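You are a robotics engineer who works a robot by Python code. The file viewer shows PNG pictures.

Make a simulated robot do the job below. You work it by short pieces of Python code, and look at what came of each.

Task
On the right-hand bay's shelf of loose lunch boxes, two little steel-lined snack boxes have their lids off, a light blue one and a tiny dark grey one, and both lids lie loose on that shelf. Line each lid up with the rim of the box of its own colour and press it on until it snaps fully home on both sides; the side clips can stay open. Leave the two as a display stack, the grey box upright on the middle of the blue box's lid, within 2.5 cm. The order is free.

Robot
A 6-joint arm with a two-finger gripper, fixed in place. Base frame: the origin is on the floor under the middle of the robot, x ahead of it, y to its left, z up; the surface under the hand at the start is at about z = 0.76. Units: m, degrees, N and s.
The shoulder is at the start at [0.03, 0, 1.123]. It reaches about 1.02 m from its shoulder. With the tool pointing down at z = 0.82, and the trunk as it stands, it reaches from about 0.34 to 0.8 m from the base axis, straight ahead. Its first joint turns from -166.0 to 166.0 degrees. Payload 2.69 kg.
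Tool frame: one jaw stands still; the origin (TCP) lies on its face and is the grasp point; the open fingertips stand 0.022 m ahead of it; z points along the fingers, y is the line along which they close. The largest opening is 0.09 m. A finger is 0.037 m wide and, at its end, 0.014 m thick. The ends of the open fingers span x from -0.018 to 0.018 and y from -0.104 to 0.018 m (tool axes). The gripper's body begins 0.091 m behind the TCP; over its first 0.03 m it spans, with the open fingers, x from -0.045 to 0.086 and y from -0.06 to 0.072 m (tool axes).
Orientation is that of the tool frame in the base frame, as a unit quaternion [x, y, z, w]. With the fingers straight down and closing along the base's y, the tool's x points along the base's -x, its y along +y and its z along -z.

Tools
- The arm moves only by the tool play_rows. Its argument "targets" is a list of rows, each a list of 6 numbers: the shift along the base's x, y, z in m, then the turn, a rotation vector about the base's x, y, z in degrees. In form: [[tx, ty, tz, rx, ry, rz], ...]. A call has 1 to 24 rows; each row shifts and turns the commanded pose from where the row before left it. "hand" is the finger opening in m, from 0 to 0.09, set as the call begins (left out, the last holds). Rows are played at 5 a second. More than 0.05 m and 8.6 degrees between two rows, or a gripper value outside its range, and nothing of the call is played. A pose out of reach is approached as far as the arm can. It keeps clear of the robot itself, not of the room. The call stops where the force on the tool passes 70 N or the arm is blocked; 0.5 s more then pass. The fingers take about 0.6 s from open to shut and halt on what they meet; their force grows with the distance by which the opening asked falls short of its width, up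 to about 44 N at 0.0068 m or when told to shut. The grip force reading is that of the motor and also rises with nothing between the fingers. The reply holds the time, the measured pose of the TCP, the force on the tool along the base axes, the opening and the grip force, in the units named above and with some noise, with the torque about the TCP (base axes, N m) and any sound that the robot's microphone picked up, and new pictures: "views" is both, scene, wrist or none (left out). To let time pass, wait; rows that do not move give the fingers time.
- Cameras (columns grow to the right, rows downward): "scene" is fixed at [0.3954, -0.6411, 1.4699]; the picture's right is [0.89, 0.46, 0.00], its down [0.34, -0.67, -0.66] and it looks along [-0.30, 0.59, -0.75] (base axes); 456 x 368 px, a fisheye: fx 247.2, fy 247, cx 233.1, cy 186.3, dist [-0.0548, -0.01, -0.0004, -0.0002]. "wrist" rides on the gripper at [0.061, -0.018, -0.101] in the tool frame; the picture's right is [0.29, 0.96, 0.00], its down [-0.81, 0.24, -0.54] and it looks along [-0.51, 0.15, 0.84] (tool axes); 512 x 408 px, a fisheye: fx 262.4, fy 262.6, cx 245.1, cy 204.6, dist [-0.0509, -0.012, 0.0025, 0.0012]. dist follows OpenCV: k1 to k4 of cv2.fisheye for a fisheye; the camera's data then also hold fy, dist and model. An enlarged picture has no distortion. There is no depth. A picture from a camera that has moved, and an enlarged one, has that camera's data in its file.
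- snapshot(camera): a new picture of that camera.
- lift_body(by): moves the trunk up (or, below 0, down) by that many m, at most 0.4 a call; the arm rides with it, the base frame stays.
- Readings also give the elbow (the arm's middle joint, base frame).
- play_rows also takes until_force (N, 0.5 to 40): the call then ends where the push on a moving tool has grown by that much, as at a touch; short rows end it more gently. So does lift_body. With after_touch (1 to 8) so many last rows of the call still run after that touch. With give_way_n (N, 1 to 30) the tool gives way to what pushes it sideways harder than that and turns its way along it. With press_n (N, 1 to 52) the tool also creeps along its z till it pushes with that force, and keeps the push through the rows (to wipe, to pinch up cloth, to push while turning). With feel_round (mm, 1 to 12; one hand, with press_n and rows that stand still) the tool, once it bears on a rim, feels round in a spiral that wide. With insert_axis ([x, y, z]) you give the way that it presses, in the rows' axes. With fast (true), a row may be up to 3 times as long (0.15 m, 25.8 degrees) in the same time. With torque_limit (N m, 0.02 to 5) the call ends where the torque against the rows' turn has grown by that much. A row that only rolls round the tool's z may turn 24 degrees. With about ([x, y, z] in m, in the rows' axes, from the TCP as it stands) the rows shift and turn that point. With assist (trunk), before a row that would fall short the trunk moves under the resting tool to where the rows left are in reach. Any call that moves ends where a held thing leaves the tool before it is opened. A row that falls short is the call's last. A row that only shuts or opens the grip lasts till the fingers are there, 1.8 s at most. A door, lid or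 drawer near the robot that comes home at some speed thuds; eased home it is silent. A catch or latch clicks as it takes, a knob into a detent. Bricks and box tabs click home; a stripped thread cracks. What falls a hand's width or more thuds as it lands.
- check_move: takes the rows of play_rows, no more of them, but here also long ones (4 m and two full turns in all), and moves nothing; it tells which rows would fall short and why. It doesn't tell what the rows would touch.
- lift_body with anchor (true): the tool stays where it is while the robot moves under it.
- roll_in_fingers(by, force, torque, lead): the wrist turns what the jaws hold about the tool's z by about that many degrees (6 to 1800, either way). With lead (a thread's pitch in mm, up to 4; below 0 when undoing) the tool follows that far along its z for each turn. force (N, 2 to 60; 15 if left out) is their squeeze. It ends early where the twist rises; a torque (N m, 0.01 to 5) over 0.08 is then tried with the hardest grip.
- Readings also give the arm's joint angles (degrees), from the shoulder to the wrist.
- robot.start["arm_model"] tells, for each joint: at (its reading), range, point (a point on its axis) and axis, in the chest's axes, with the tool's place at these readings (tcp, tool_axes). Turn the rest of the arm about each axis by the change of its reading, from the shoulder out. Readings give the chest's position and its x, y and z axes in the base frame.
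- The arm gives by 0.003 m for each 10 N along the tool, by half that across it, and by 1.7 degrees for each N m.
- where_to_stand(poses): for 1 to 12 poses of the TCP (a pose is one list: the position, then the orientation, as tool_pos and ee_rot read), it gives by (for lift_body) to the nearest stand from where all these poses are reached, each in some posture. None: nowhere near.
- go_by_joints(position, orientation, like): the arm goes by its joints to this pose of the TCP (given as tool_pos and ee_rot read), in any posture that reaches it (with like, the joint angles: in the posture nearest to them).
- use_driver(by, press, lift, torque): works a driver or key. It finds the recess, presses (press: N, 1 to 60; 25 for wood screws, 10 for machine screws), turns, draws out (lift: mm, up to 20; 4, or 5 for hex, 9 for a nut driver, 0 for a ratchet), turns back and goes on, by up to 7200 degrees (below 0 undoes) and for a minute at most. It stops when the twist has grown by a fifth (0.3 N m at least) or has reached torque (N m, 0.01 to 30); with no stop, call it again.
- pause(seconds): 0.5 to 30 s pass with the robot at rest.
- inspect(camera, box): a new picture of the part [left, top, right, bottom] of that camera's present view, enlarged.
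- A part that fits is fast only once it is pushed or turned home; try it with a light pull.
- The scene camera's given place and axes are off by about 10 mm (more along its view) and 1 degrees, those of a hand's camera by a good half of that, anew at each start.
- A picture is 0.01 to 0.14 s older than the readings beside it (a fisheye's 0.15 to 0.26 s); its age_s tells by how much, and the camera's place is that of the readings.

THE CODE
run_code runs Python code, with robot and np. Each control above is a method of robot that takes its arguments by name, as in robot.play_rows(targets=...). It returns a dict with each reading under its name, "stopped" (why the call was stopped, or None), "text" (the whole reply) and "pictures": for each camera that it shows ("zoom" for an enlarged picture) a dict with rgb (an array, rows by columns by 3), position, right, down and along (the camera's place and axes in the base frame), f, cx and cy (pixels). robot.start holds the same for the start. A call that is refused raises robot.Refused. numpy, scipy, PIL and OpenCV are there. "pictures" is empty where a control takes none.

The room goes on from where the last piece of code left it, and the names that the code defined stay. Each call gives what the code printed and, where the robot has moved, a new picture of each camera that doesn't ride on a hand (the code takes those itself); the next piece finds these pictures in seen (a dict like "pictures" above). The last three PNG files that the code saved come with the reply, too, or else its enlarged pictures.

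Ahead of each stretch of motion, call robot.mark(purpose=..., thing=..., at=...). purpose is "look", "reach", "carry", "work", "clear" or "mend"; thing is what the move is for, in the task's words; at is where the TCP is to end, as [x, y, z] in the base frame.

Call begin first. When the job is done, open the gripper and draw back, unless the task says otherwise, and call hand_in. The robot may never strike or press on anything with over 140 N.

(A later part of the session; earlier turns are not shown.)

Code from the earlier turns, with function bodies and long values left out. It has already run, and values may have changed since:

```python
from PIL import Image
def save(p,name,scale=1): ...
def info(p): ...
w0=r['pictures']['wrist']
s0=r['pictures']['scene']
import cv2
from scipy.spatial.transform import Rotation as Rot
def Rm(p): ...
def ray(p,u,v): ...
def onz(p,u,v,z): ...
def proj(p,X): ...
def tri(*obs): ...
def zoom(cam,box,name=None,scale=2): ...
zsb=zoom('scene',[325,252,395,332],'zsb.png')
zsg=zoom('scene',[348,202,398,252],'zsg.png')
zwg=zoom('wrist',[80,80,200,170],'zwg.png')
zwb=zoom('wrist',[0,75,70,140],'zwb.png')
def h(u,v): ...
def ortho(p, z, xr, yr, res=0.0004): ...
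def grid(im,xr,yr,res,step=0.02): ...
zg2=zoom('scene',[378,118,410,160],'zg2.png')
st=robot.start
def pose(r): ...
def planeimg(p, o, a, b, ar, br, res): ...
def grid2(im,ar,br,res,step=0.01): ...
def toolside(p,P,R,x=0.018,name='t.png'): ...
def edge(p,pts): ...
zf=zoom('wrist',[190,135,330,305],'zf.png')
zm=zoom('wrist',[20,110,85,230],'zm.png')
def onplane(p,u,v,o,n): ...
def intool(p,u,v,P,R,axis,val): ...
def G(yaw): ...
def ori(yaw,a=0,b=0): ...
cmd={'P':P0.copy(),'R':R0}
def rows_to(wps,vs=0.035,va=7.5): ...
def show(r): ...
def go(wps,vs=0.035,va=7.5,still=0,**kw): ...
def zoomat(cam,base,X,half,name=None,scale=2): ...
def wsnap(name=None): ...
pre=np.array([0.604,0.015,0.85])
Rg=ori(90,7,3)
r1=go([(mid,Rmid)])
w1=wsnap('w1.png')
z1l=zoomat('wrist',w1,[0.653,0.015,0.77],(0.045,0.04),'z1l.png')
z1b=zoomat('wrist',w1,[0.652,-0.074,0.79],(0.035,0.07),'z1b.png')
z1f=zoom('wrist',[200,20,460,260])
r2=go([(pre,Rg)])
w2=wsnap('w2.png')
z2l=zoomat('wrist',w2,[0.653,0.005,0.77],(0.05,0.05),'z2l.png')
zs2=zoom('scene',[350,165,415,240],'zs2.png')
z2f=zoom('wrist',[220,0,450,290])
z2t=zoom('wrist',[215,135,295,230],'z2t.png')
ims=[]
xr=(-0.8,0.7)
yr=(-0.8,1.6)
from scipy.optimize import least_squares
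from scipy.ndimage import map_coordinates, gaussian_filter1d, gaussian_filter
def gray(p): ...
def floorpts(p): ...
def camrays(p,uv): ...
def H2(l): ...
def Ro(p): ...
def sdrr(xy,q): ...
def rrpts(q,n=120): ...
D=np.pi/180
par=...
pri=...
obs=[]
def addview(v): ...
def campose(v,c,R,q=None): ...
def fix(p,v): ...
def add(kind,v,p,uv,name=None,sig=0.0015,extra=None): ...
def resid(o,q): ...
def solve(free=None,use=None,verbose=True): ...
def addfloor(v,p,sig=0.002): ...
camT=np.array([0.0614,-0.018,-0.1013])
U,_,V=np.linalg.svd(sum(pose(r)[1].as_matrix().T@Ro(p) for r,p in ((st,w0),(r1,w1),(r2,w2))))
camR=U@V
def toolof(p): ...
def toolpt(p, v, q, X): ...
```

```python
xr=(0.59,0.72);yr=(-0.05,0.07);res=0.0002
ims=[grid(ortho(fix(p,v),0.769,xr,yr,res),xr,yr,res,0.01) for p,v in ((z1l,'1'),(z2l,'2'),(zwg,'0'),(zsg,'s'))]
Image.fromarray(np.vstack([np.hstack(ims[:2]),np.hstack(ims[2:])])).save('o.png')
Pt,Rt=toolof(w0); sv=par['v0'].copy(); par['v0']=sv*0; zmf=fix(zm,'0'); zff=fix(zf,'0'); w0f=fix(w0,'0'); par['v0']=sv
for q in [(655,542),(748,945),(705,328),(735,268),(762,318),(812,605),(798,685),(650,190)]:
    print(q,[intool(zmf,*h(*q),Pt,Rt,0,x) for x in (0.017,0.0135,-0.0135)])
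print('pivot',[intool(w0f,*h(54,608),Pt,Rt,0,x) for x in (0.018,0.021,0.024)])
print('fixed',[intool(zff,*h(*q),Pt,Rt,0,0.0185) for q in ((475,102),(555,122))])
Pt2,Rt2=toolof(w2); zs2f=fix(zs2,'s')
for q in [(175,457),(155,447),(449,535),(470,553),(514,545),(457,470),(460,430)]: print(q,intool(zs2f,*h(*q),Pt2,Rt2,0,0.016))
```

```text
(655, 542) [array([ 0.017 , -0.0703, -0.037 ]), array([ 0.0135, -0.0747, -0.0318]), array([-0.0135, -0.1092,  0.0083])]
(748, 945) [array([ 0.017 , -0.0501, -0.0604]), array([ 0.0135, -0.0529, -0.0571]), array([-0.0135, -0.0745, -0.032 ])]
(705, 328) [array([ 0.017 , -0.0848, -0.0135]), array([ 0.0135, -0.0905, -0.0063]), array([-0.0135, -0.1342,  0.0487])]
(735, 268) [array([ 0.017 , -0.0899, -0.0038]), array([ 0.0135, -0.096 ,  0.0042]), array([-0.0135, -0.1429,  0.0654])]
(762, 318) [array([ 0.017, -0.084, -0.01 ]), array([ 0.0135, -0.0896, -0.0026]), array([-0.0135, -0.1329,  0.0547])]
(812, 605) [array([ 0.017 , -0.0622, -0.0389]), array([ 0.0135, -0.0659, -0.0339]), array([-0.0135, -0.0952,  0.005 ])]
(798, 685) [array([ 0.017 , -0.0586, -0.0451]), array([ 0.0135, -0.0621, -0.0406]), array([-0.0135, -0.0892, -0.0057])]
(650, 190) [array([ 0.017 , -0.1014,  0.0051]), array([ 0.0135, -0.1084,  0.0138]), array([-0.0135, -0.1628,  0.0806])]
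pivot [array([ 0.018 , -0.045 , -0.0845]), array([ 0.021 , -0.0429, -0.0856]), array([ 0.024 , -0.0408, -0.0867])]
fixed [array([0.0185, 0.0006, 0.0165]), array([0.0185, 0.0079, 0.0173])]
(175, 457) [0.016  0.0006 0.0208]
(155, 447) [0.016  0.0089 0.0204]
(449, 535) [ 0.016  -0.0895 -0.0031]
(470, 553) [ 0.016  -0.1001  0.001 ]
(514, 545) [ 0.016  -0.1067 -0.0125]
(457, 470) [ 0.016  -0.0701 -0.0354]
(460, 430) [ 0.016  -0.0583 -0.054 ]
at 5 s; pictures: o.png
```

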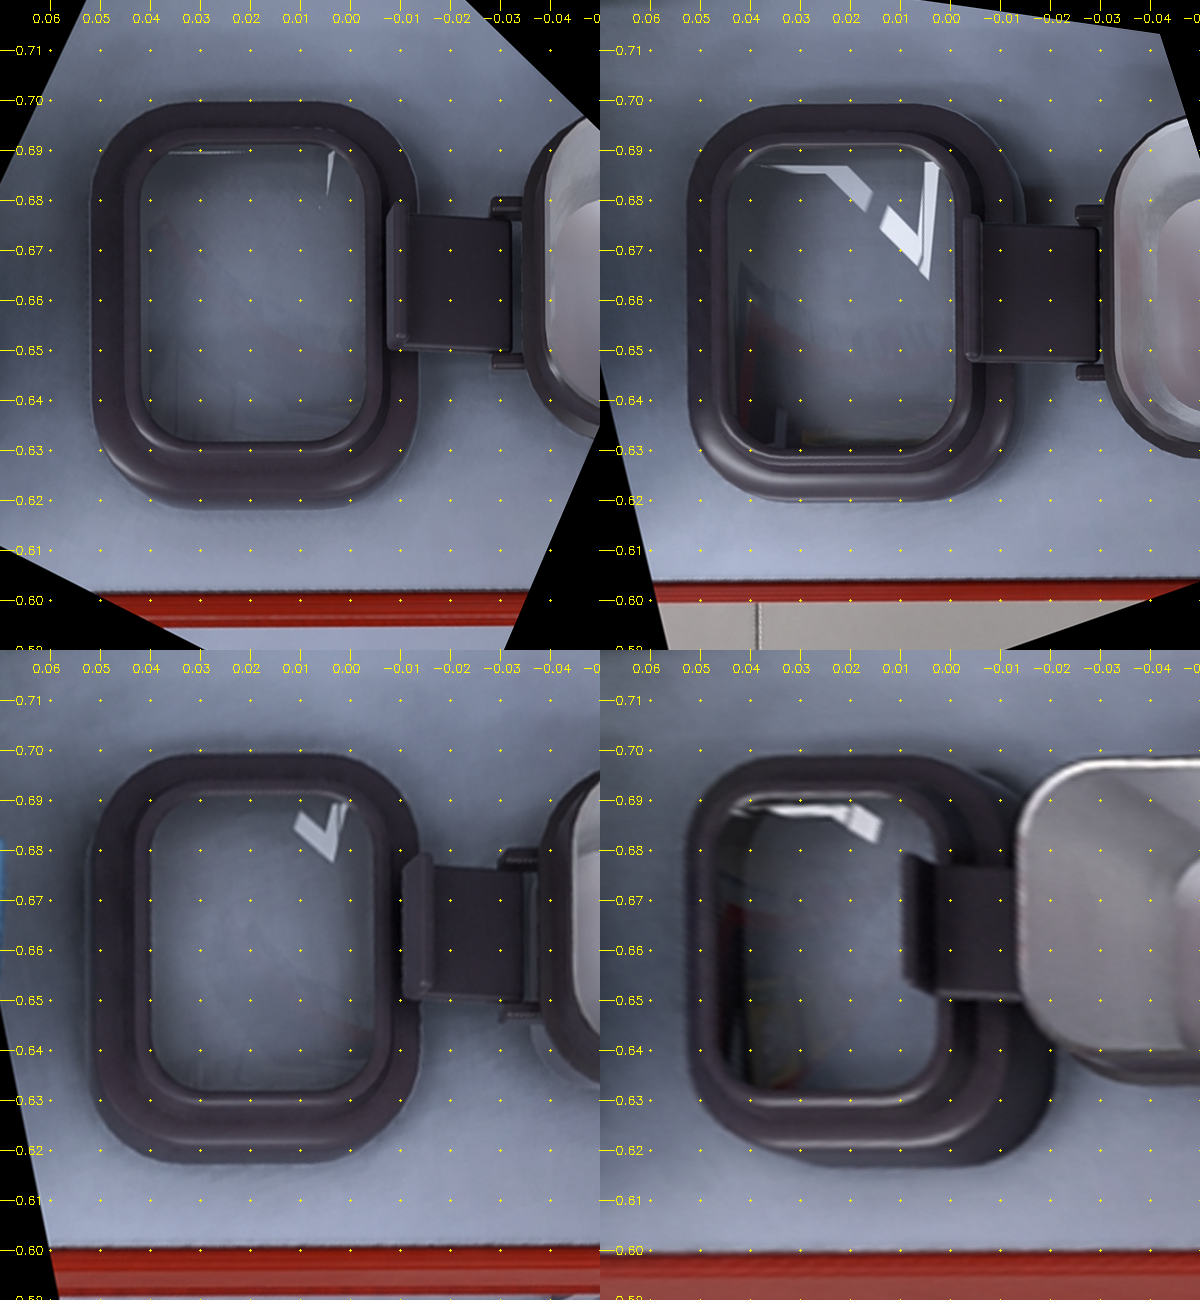

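```python
robot.mark(purpose='reach',thing='dark grey lid',at=[0.621,0.018,0.783])
r3=go([([0.616,0.0175,0.798],Rg)],vs=0.02)
r3=go([([0.6212,0.018,0.7828],Rg)],vs=0.005,until_force=4)
w3=wsnap('w3.png')
z3l=zoom('wrist',[50,70,290,270],'z3l.png')
zs3=zoom('scene',[352,195,398,245],'zs3.png')
```

```text
{'stopped': None, 'clock': 5.8, 'tool_pos': [0.6135, 0.0181, 0.7998], 'contact_force': [0.7, -0.6, 0.1], 'wrist_torque': [0.02, -0.06, -0.01], 'width': 0.0902, 'gripper_force': 0.0, 'joint angles': [-0.4, 56.0, 0.0, 87.9, 4.8, 43.2, -93.2]}
  | joints allow a turn about the tool's z of: [260.0, -80.0]
  err mm [-2.5  0.6  1.8] deg [ 0.2301  0.3064 -0.2708] wrist [0.6437 0.0047 1.0355]
{'stopped': None, 'clock': 7.0, 'tool_pos': [0.6193, 0.0171, 0.7841], 'contact_force': [-0.3, 0.1, -0.9], 'wrist_torque': [-0.02, 0.03, 0.01], 'width': 0.0902, 'gripper_force': 0.0, 'joint angles': [-0.3, 58.0, 0.0, 86.3, 4.8, 42.9, -93.3]}
  | joints allow a turn about the tool's z of: [260.0, -80.0]
  err mm [-1.9 -0.9  1.3] deg [ 0.2301  0.3064 -0.2708] wrist [0.6495 0.0037 1.0198]
cam in tool [ 0.0617 -0.0166 -0.1017] [-0.513   0.1529  0.8446]
at 7 s; pictures: scene, w3.png, z3l.png, zs3.png
```

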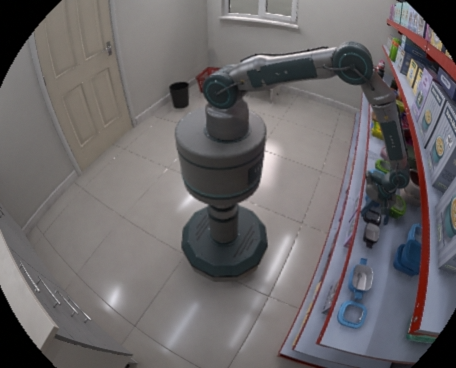

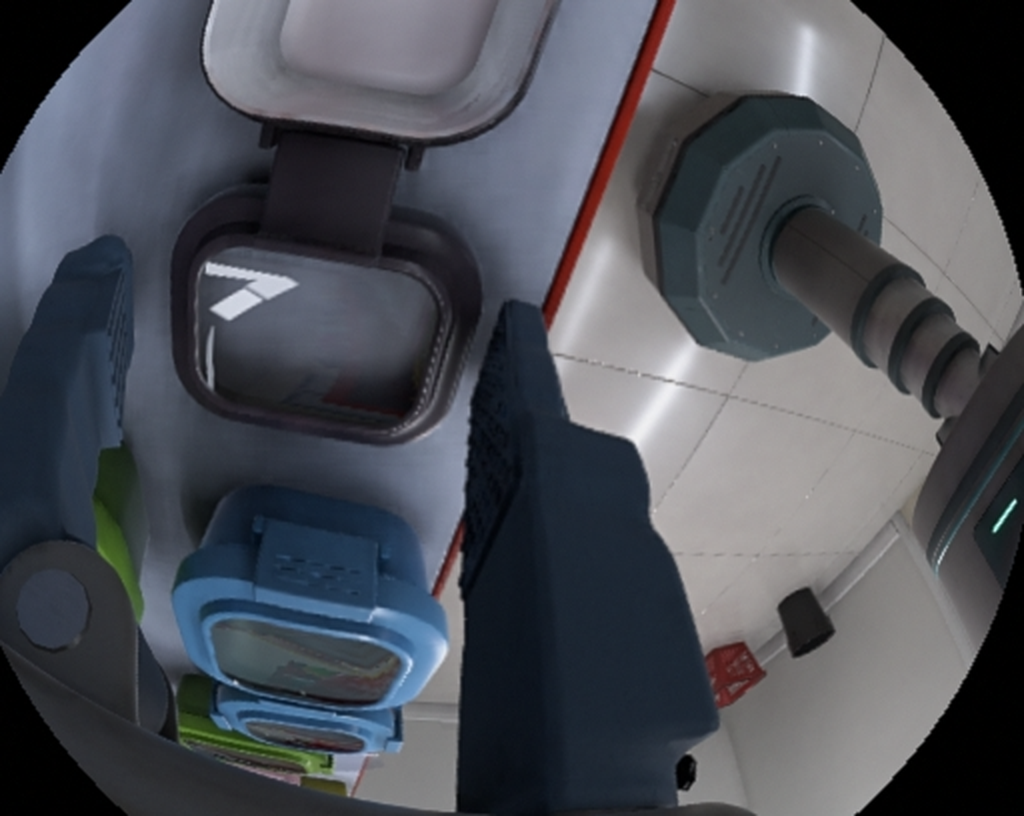

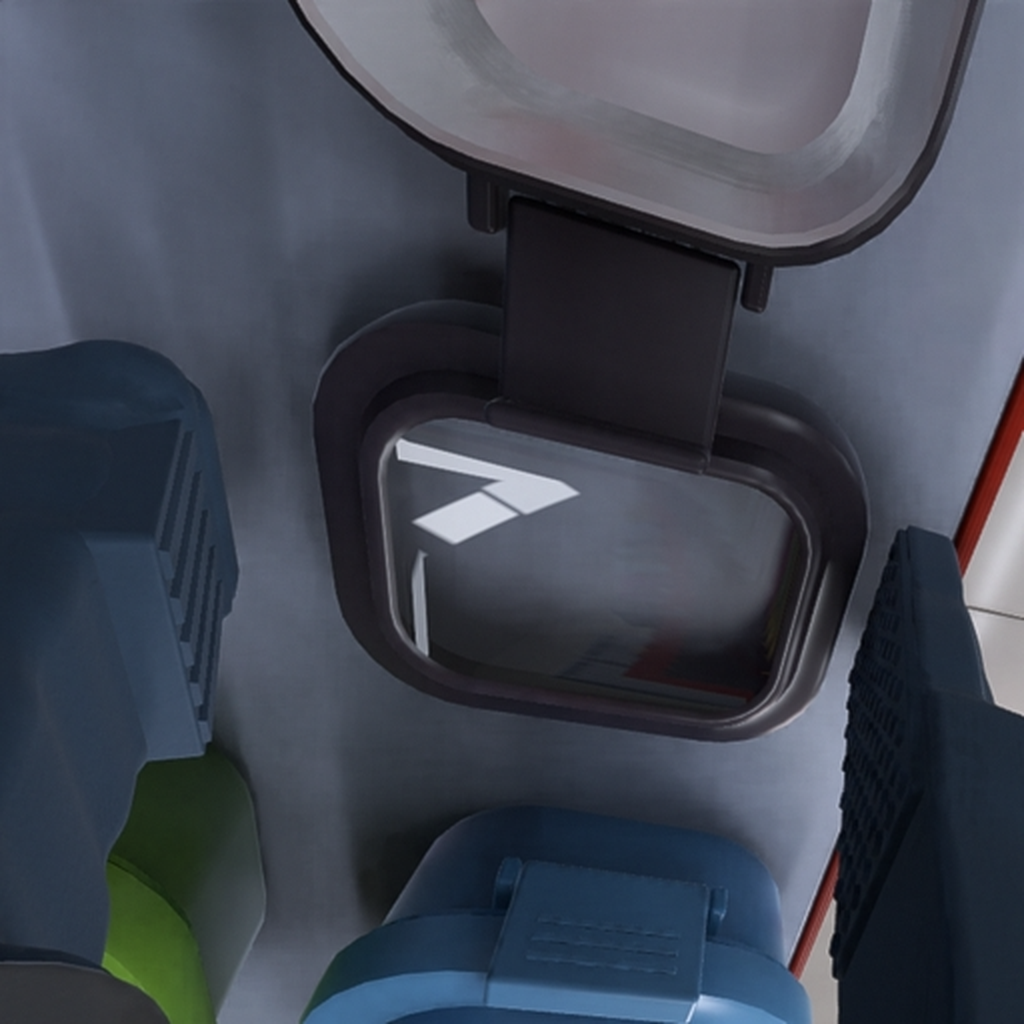

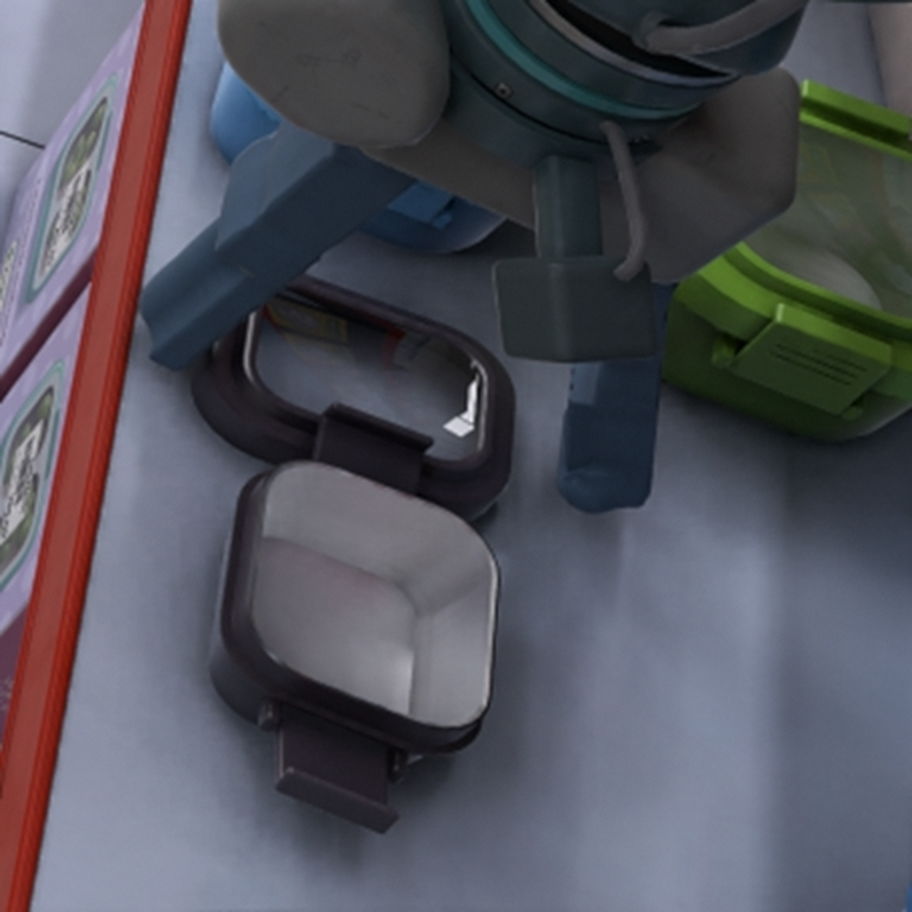

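```python
add('rr','3',z3l,H2([(385,480),(392,445),(415,424),(450,418),(490,424),(715,473),(760,487),(795,520),(805,555),(790,630),(770,690),(750,712),(720,718),(600,702),(480,684),(430,660),(402,620),(392,550)]),'gwin',0.0004)
add('rr','3',z3l,H2([(297,0),(345,65),(410,125),(480,161),(600,199),(720,238),(780,248),(840,235),(890,198),(925,150),(945,90),(968,5)]),'gbox',0.0003)
add('line','3',z3l,H2([(1024,355),(955,540),(790,970)]),'edge',0.0004)
z3f=zoom('wrist',[280,0,460,290]); addfloor('3',z3f); addfloor('3',w3)
add('pt','s',zs3,H2([(178,371)]),'pad',0.0008,lambda q:toolpt(w3,'3',q,[[q['pad'][0],0.0004,0.0215]]))
pri['floor']=(np.array([0.4,0.415,0,0.6]),np.array([1,1,0.01,0.002]))
solve()
print(toolof(w3)[0])
xr=(0.59,0.73);yr=(-0.05,0.07);res=0.0002
ims=[grid(ortho(fix(p,v),z,xr,yr,res),xr,yr,res,0.01) for p,v,z in ((z3l,'3',0.769),(z3l,'3',0.760))]
Image.fromarray(np.hstack(ims)).save('o.png')
```

```text
3 37
3 29
W [ 0.0012  0.0015  0.002  -0.0063 -0.0026 -0.0016] sd [0.4 0.5 1.  1.3 2.9 3.7]
S [-0.0048 -0.0005  0.0085 -0.0074  0.0001 -0.0165] sd [3.3 2.6 2.8 1.7 3.4 3.5]
floor [0.4039 0.4209 0.0027 0.6008] sd [1.  3.  4.5 0.7]
edge [ 0.6028  0.7583 -0.0027] sd [0.5 1.  4.6]
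gbox [ 0.6599 -0.0713  0.7918  0.0013  0.0282  0.0359  0.0162] sd [0.7 0.7 0.9 8.  0.2 0.2 0.4]
gwin [0.6594 0.0187 0.7747 0.0085 0.0291 0.0221 0.0113] sd [0.5 0.6 0.9 7.6 0.2 0.1 0.4]
pad [ 0.0158 -0.0447] sd [0.5 1. ]
v0 [ 0.0001  0.0005  0.0004 -0.0024 -0.0016  0.0005] sd [0.5 0.5 0.5 1.3 1.3 1.2]
v1 [ 0.0004 -0.0006  0.0001  0.0023 -0.0018 -0.0005] sd [0.4 0.4 0.4 1.2 1.1 1.2]
v2 [ 0.0001 -0.0008 -0.0001 -0.0005  0.0025 -0.001 ] sd [0.4 0.4 0.4 1.2 1.2 1.1]
v3 [ 0.      0.0011 -0.0003  0.0001  0.0011  0.0006] sd [0.4 0.4 0.4 1.2 1.2 1.2]
[('floor', 's', None, 0.33), ('floor', '0', None, 0.14), ('floor', '0', None, 0.24), ('floor', '1', None, 0.22), ('floor', '1', None, 0.18), ('floor', '2', None, 0.32), ('floor', '2', None, 0.16), ('rr', '0', 'gbox', 0.41), ('rr', '1', 'gbox', 0.23), ('rr', '2', 'gbox', 0.34), ('rr', 's', 'gbox', 0.5), ('rr', '1', 'gwin', 0.26), ('rr', '2', 'gwin', 0.32), ('rr', '0', 'gwin', 0.17), ('rr', 's', 'gwin', 0.21), ('line', '0', 'edge', 0.04), ('line', '1', 'edge', 0.21), ('line', '1', 'edge', 0.36), ('line', '2', 'edge', 0.81), ('line', '2', 'edge', 0.32), ('line', 's', 'edge', 0.34), ('line', 's', 'edge', 0.41), ('pt', '0', 'pad', 0.52), ('pt', 's', 'pad', 0.52), ('pt', 's', 'pad', 0.18), ('rr', '3', 'gwin', 0.37), ('rr', '3', 'gbox', 0.41), ('line', '3', 'edge', 1.31), ('floor', '3', None, 0.11), ('floor', '3', None, 0.11), ('pt', 's', 'pad', 0.22)]
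[0.618  0.0166 0.7845]
at 7 s; pictures: o.png
```

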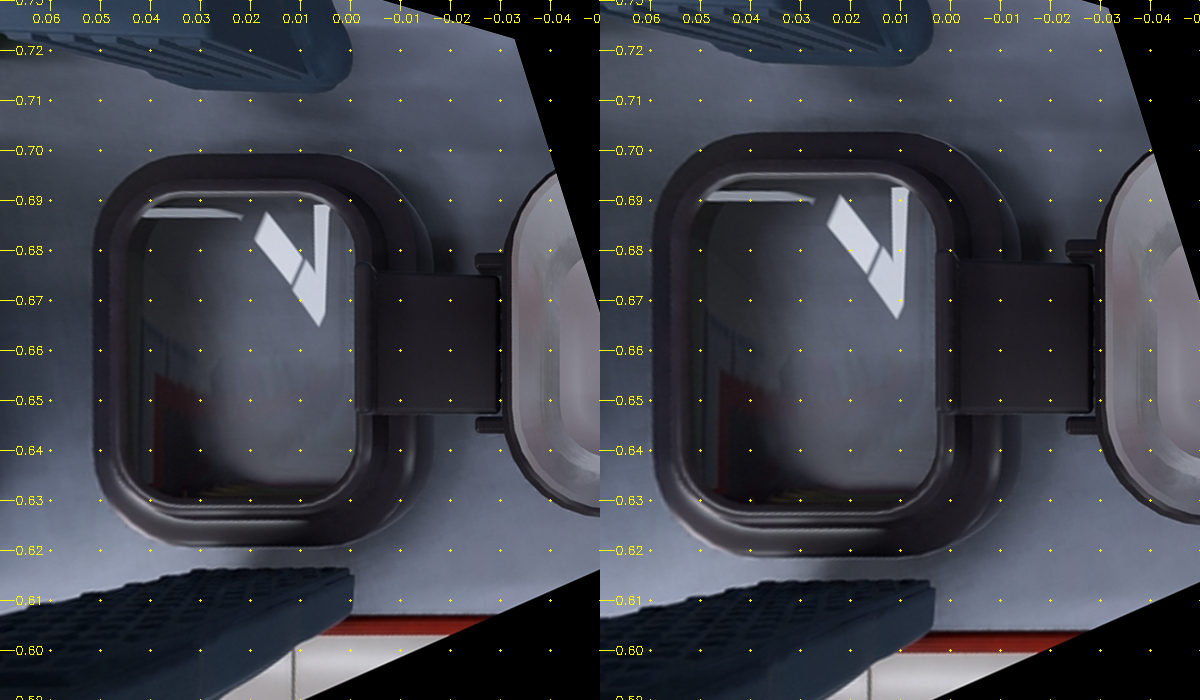

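```python
r4=go([(cmd['P']+[0.0035,0.001,-0.0018],None)],vs=0.005)
r4=go([],still=3,hand=0.070)
w4=wsnap()
print(toolof(w4)[0])
z4l=zoom('wrist',[50,70,290,270],'z4l.png')
zs4=zoom('scene',[352,195,398,245],'zs4.png')
```

```text
{'stopped': None, 'clock': 7.5, 'tool_pos': [0.6232, 0.0196, 0.7836], 'contact_force': [-0.1, -0.3, -0.6], 'wrist_torque': [0.0, -0.02, -0.01], 'width': 0.0902, 'gripper_force': 0.0, 'joint angles': [-0.4, 58.5, 0.0, 85.4, 4.8, 43.3, -93.2]}
  | joints allow a turn about the tool's z of: [260.0, -80.0]
  err mm [-1.5  0.6  2.6] deg [ 0.2301  0.3064 -0.2708] wrist [0.6534 0.0062 1.0193]
{'stopped': None, 'clock': 8.7, 'tool_pos': [0.6229, 0.0201, 0.7835], 'contact_force': [0.6, 0.2, 1.0], 'wrist_torque': [0.03, -0.07, 0.01], 'width': 0.078, 'gripper_force': 35.6, 'joint angles': [-0.5, 58.5, 0.0, 85.5, 4.7, 43.2, -93.5]}
  | mean force: [0.06, 0.06, 0.31]
  | joints allow a turn about the tool's z of: [260.0, -80.0]
  err mm [-1.8  1.1  2.5] deg [0.2598 0.2937 0.2142] wrist [0.6532 0.0068 1.0192]
cam in tool [ 0.0633 -0.0167 -0.1004] [-0.513   0.1532  0.8446]
[0.6215 0.0181 0.7825]
at 9 s; pictures: scene, z4l.png, zs4.png
```

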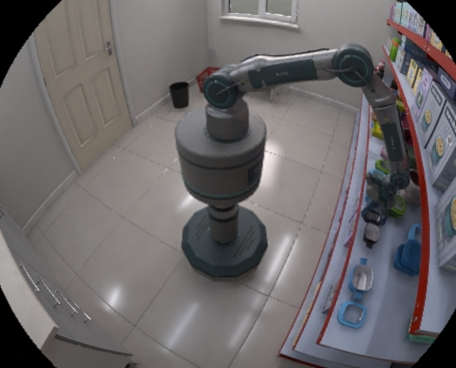

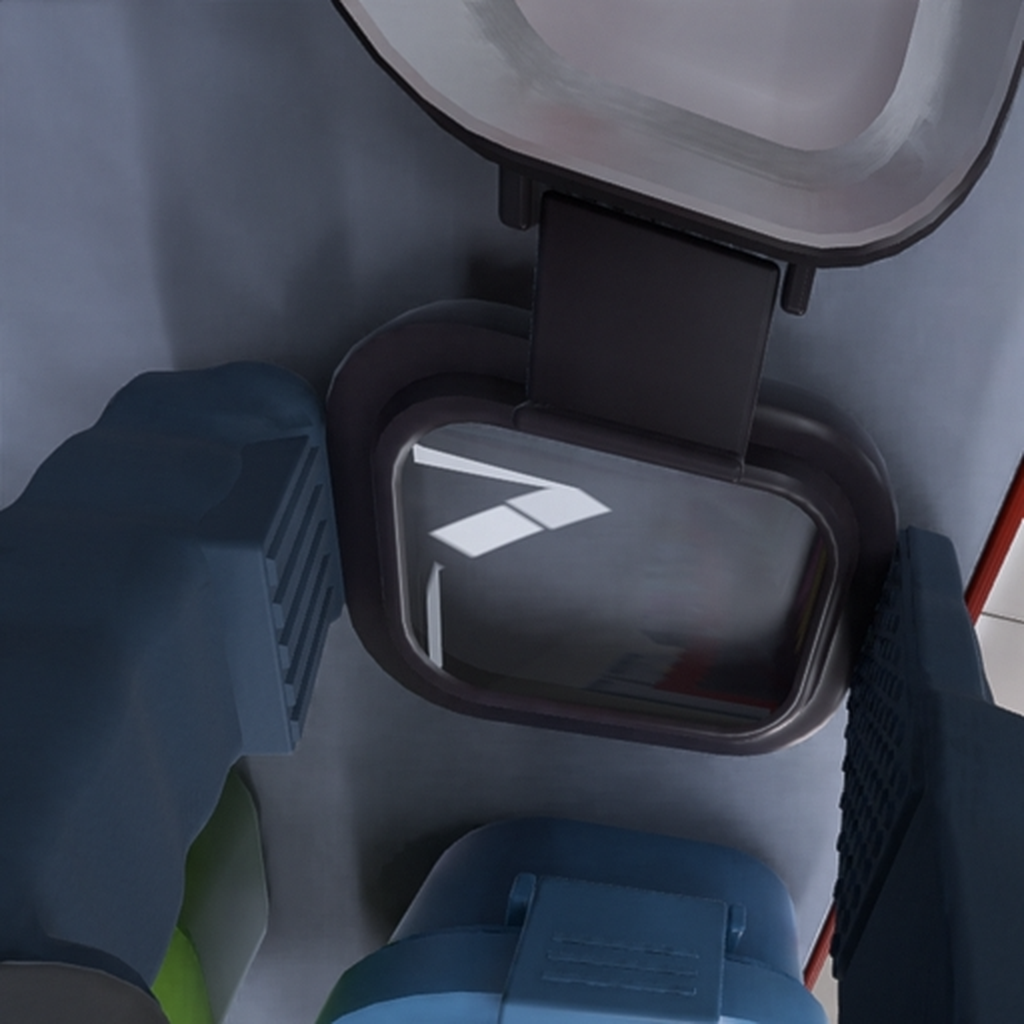

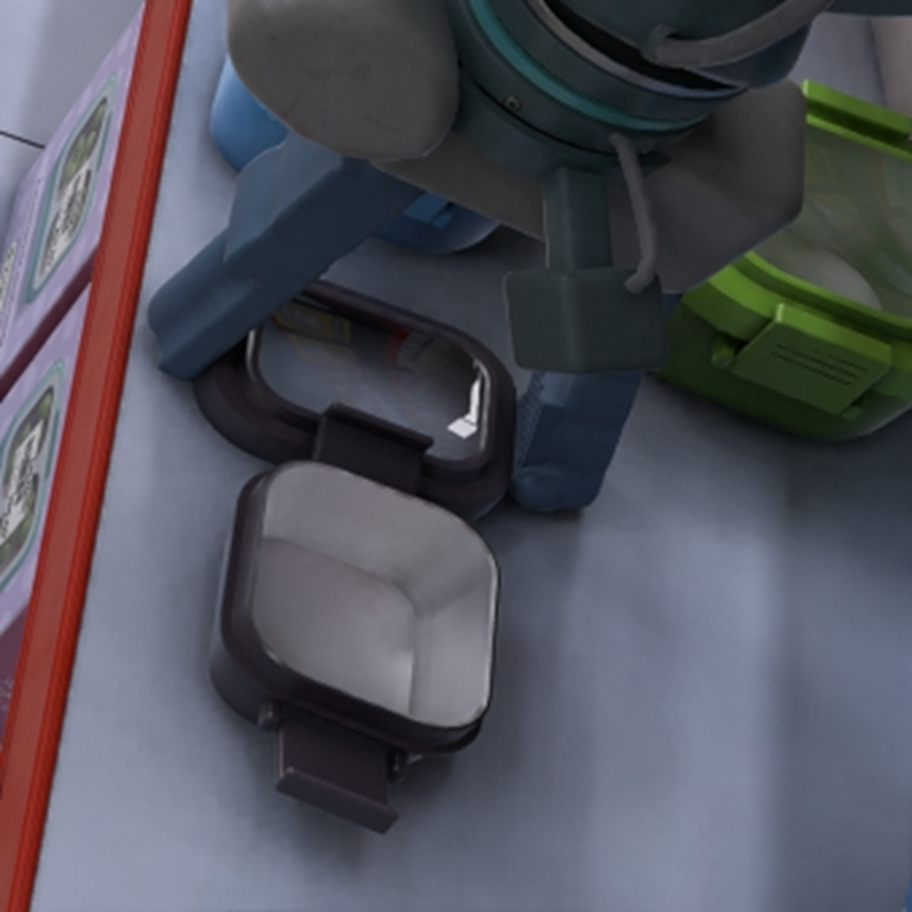

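```python
def fitrr(p,v,uv,q0,freeidx=(0,1,3),ret=False):
    pf=fix(p,v); d=camrays(p,uv)@Rm(pf).T; c=pf['position']; q=np.array(q0,float); fi=list(freeidx)
    def f(x):
        q[fi]=x; X=c+d*((q[2]-c[2])/d[:,2])[:,None]; return sdrr(X[:,:2],q)*1000
    s=least_squares(f,q[fi].copy(),x_scale=0.001,loss='soft_l1',f_scale=0.3); r=f(s.x); print('fit',q,'yaw',q[3]/D,'rms',r.std()); return q.copy()
add('rr','4',z4l,H2([(343,0),(390,62),(450,120),(520,156),(640,198),(760,240),(820,251),(880,243),(935,208),(975,160),(1000,95),(1021,20)]),'gbox',0.0003)
solve(['v4'],obs[-1:])
gl=fitrr(z4l,'4',H2([(400,480),(408,447),(430,428),(470,422),(515,431),(740,483),(785,497),(820,530),(832,565),(817,640),(797,700),(775,723),(745,729),(620,712),(500,693),(450,670),(418,630),(408,560)]),par['gwin'])
glo=fitrr(z4l,'4',H2([(327,410),(335,510),(347,610),(375,665),(420,700),(470,716),(600,737),(720,754),(780,748),(825,715),(897,530),(885,475)]),[0.66,0.019,0.7685,0,0.0395,0.0325,0.02],(0,1,3,4,6))
w0f=fix(w0,'0'); s0f=fix(s0,'s')
for a,b in [(np.mean(edge(w0f,[(450/2,752/2),(700/2,752/2)])),np.mean(edge(s0f,[(1073/2.5,600/2.5),(1060/2.5,760/2.5),(1055/2.5,420/2.5)])))]:
    c1=w0f['position'];c2=s0f['position'];x=(c2[2]-b*c2[0]-c1[2]+a*c1[0])/(a-b); print('upper shelf edge',x,c1[2]+a*(x-c1[0]))
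Pc,Rc=cmd['P'].copy(),cmd['R']
lidc=np.array([gl[0],gl[1],0.7585]); offg=Pc-lidc
def heldpose(off,Rgr,c,dyaw):
    Z=Rot.from_euler('z',dyaw,degrees=True); return np.array(c)+Z.apply(off),Z*Rgr
e4=toolof(w4)[0]-Pc; print(e4); offg=toolof(w4)[0]-lidc
gb=par['gbox']; tgt=np.array([gb[0],gb[1],0.804])
robot.mark(purpose='carry',thing='dark grey lid',at=[float(x) for x in heldpose(offg,Rc,[gb[0],gb[1],0.785],-90)[0]])
def hp(c,dy): 
    P,R=heldpose(offg,Rc,c,dy); return P-e4,R
c1=lidc+[0,0.011,0.002]; c2=lidc+[0,0.011,0.022]; c3=lidc+[0,0.007,0.044]
wps=[hp(lidc+[0,0.006,0.0015],0),hp(c1,0),hp(c1+[0,0,0.005],0),hp(c2,0),hp(c3,0)]
for i in range(1,13):
    s=i/12; wps.append(hp(c3+(tgt-c3)*s+[0,0,0.012*np.sin(np.pi*s)**0.7 if i<12 else 0],-90.4*s))
r5=go(wps,va=8)
w5=wsnap('w5.png'); print(toolof(w5)[0]-cmd['P'])
z5l=zoom('wrist',[50,70,290,270],'z5l.png')
zs5=zoom('scene',[352,205,402,255],'zs5.png')
```

```text
v4 [ 0.0001  0.0003 -0.0002 -0.0001  0.0001 -0.0002] sd [0.2 0.3 0.4 2.  2.  2. ]
[('rr', '4', 'gbox', 0.24)]
fit [0.6595 0.0193 0.7747 0.007  0.0291 0.0221 0.0113] yaw 0.40317705202158405 rms 0.5160214292556783
fit [0.6606 0.021  0.7685 0.0029 0.04   0.0325 0.0177] yaw 0.1671197667247855 rms 0.5340023409595406
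upper shelf edge 0.6935035536912527 1.1032027425867466
[-0.0032 -0.0009  0.0015]
{'stopped': None, 'clock': 12.7, 'tool_pos': [0.6601, -0.0337, 0.8277], 'contact_force': [0.2, -0.8, -1.0], 'wrist_torque': [0.02, 0.01, 0.0], 'width': 0.078, 'gripper_force': 35.2, 'joint angles': [5.8, 53.5, 0.0, 87.4, 12.2, 37.3, -15.3]}
  | joints allow a turn about the tool's z of: [180.0, -150.0]
  err mm [-2.1245 -1.2379  1.2   ] deg [0.1115 0.0192 0.3354] wrist [ 0.6478 -0.0631  1.0635]
cam in tool [ 0.0615 -0.0181 -0.1012] [-0.5145  0.1515  0.844 ]
[-0.0023 -0.0016  0.001 ]
at 13 s; pictures: scene, w5.png, z5l.png, zs5.png
```

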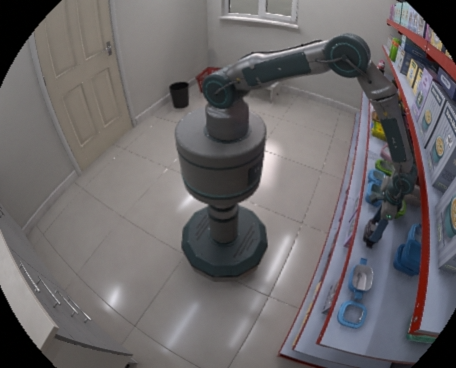

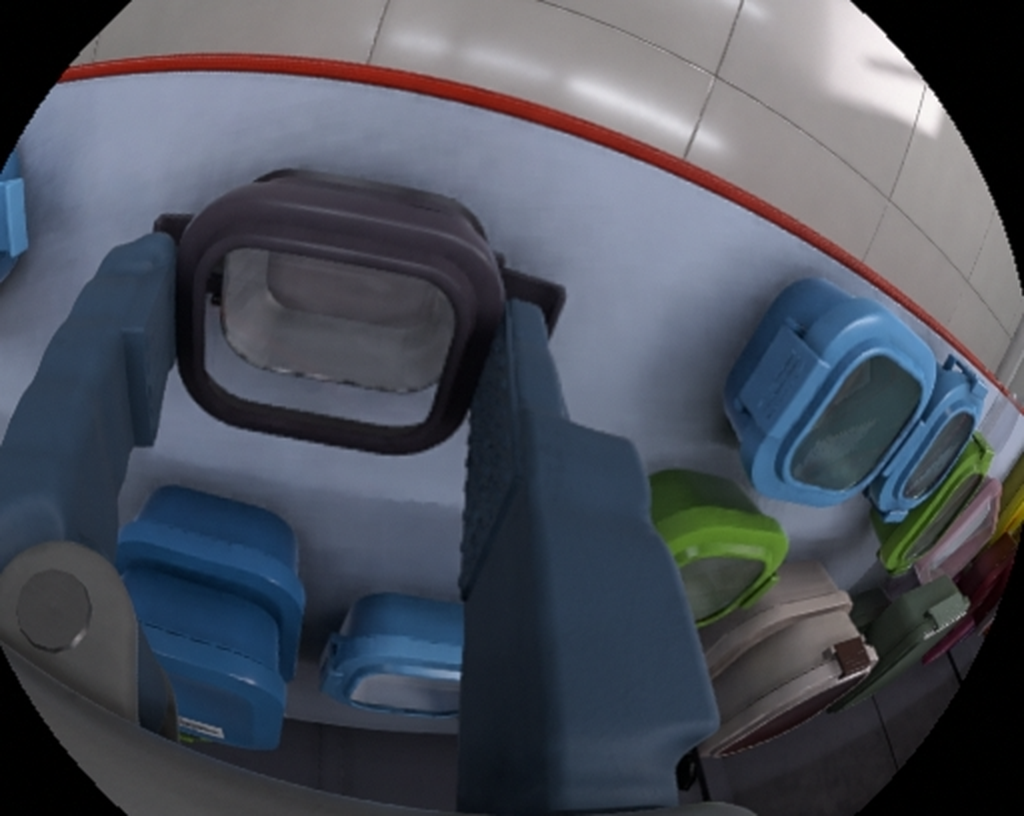

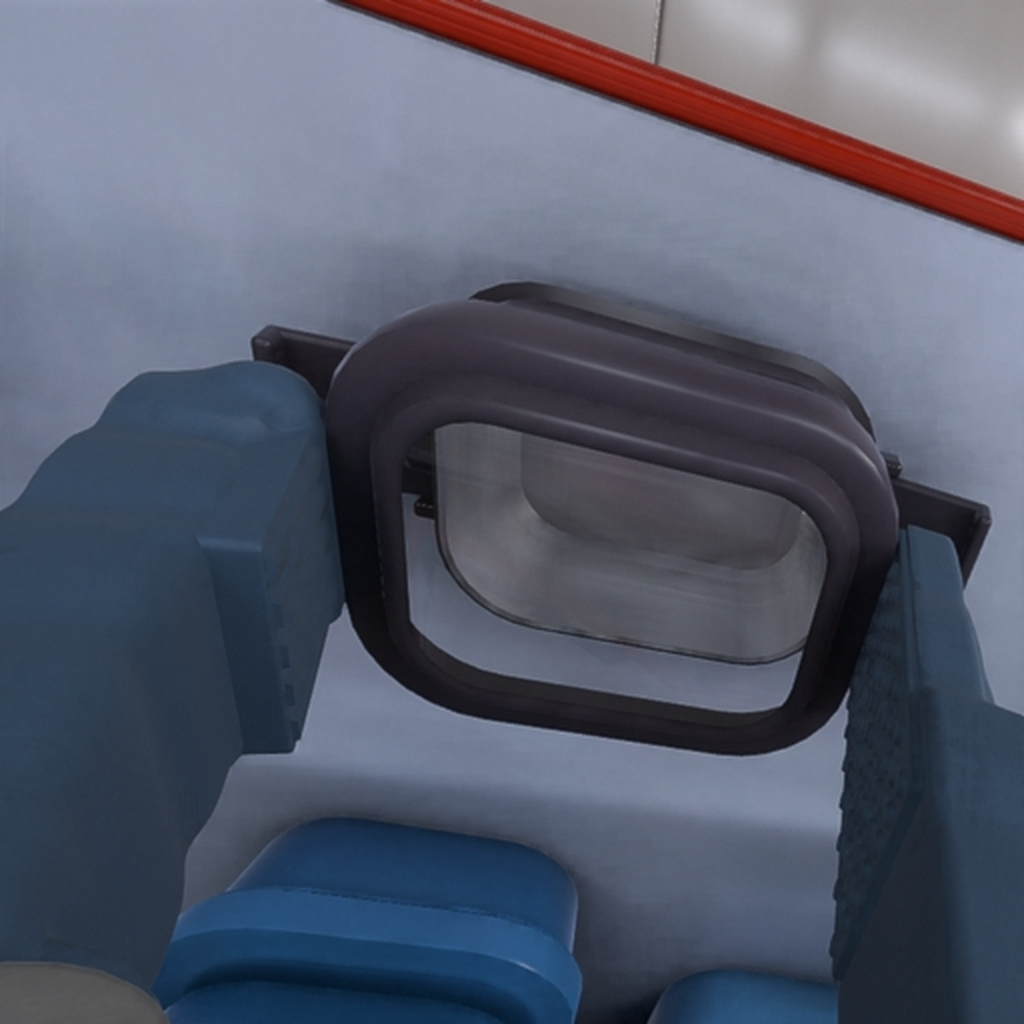

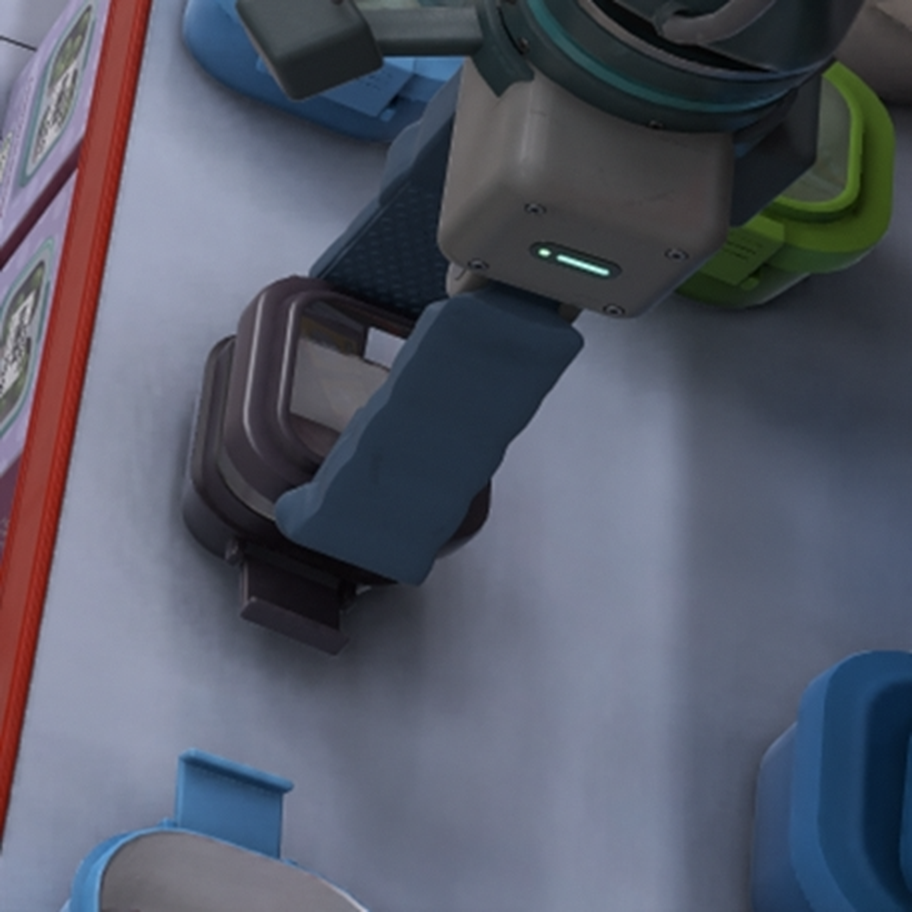

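```python
zu=zoom('scene',[385,150,445,225],'zu.png')
zu2=zoom('scene',[395,295,445,350],'zu2.png')
z5f=zoom('wrist',[170,0,480,180]); addfloor('5',z5f); addfloor('5',w5)
add('rr','5',z5l,H2([(435,440),(437,510),(447,555),(475,593),(520,620),(620,641),(720,659),(770,660),(800,650)]),'gbox',0.0003)
add('line','5',z5l,H2([(330,0),(1024,245)]),'edge',0.0004)
solve()
xr=(0.61,0.72);yr=(-0.145,0.0);res=0.0002
ims=[grid(ortho(fix(p,v),z,xr,yr,res),xr,yr,res,0.01) for p,v,z in ((z5l,'5',0.792),(z5l,'5',0.8135),(z1b,'1',0.792),(z5l,'5',0.8035))]
Image.fromarray(np.vstack([np.hstack(ims[:2]),np.hstack(ims[2:])])).save('o.png')
```

```text
5 17
5 17
W [ 0.0011  0.0016  0.0021 -0.006  -0.0021 -0.0017] sd [0.4 0.5 0.8 1.2 2.5 3.1]
S [-0.0045 -0.0006  0.0086 -0.0076 -0.0001 -0.0165] sd [2.9 2.3 2.4 1.6 2.9 3. ]
floor [0.4039 0.4207 0.0027 0.6008] sd [0.9 2.6 3.7 0.7]
edge [ 0.6029  0.7583 -0.0029] sd [0.4 1.  3.9]
gbox [ 0.66   -0.0712  0.7918 -0.0023  0.0283  0.0359  0.0166] sd [0.5 0.5 0.8 6.6 0.2 0.2 0.3]
gwin [0.6595 0.0188 0.7747 0.0087 0.0291 0.0221 0.0113] sd [0.4 0.5 0.8 7.2 0.2 0.1 0.4]
pad [ 0.0157 -0.0448] sd [0.5 1. ]
v0 [ 0.0002  0.0005  0.0005 -0.0024 -0.002   0.0004] sd [0.5 0.5 0.5 1.2 1.2 1.1]
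v1 [ 0.0005 -0.0007  0.0002  0.0022 -0.0022 -0.0005] sd [0.4 0.4 0.4 1.1 1.  1.1]
v2 [ 0.     -0.0008 -0.0001 -0.0006  0.0021 -0.001 ] sd [0.3 0.3 0.4 1.1 1.1 1.1]
v3 [-0.      0.001  -0.0003 -0.0001  0.0008  0.0005] sd [0.3 0.3 0.4 1.1 1.1 1.1]
v4 [ 0.      0.0002 -0.0001 -0.0001  0.     -0.0001] sd [0.4 0.4 0.5 2.  2.1 2. ]
v5 [-0.0002  0.0001 -0.0002  0.0004  0.0014  0.0004] sd [0.5 0.4 0.4 1.3 1.2 1.2]
[('floor', 's', None, 0.33), ('floor', '0', None, 0.13), ('floor', '0', None, 0.24), ('floor', '1', None, 0.21), ('floor', '1', None, 0.19), ('floor', '2', None, 0.31), ('floor', '2', None, 0.17), ('rr', '0', 'gbox', 0.38), ('rr', '1', 'gbox', 0.3), ('rr', '2', 'gbox', 0.32), ('rr', 's', 'gbox', 0.6), ('rr', '1', 'gwin', 0.26), ('rr', '2', 'gwin', 0.3), ('rr', '0', 'gwin', 0.16), ('rr', 's', 'gwin', 0.21), ('line', '0', 'edge', 0.03), ('line', '1', 'edge', 0.23), ('line', '1', 'edge', 0.35), ('line', '2', 'edge', 0.84), ('line', '2', 'edge', 0.29), ('line', 's', 'edge', 0.31), ('line', 's', 'edge', 0.41), ('pt', '0', 'pad', 0.44), ('pt', 's', 'pad', 0.55), ('pt', 's', 'pad', 0.22), ('rr', '3', 'gwin', 0.37), ('rr', '3', 'gbox', 0.23), ('line', '3', 'edge', 1.31), ('floor', '3', None, 0.13), ('floor', '3', None, 0.13), ('pt', 's', 'pad', 0.22), ('rr', '4', 'gbox', 0.24), ('floor', '5', None, 0.16), ('floor', '5', None, 0.14), ('rr', '5', 'gbox', 0.71), ('line', '5', 'edge', 0.2)]
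at 13 s; pictures: zu.png, zu2.png, o.png
```

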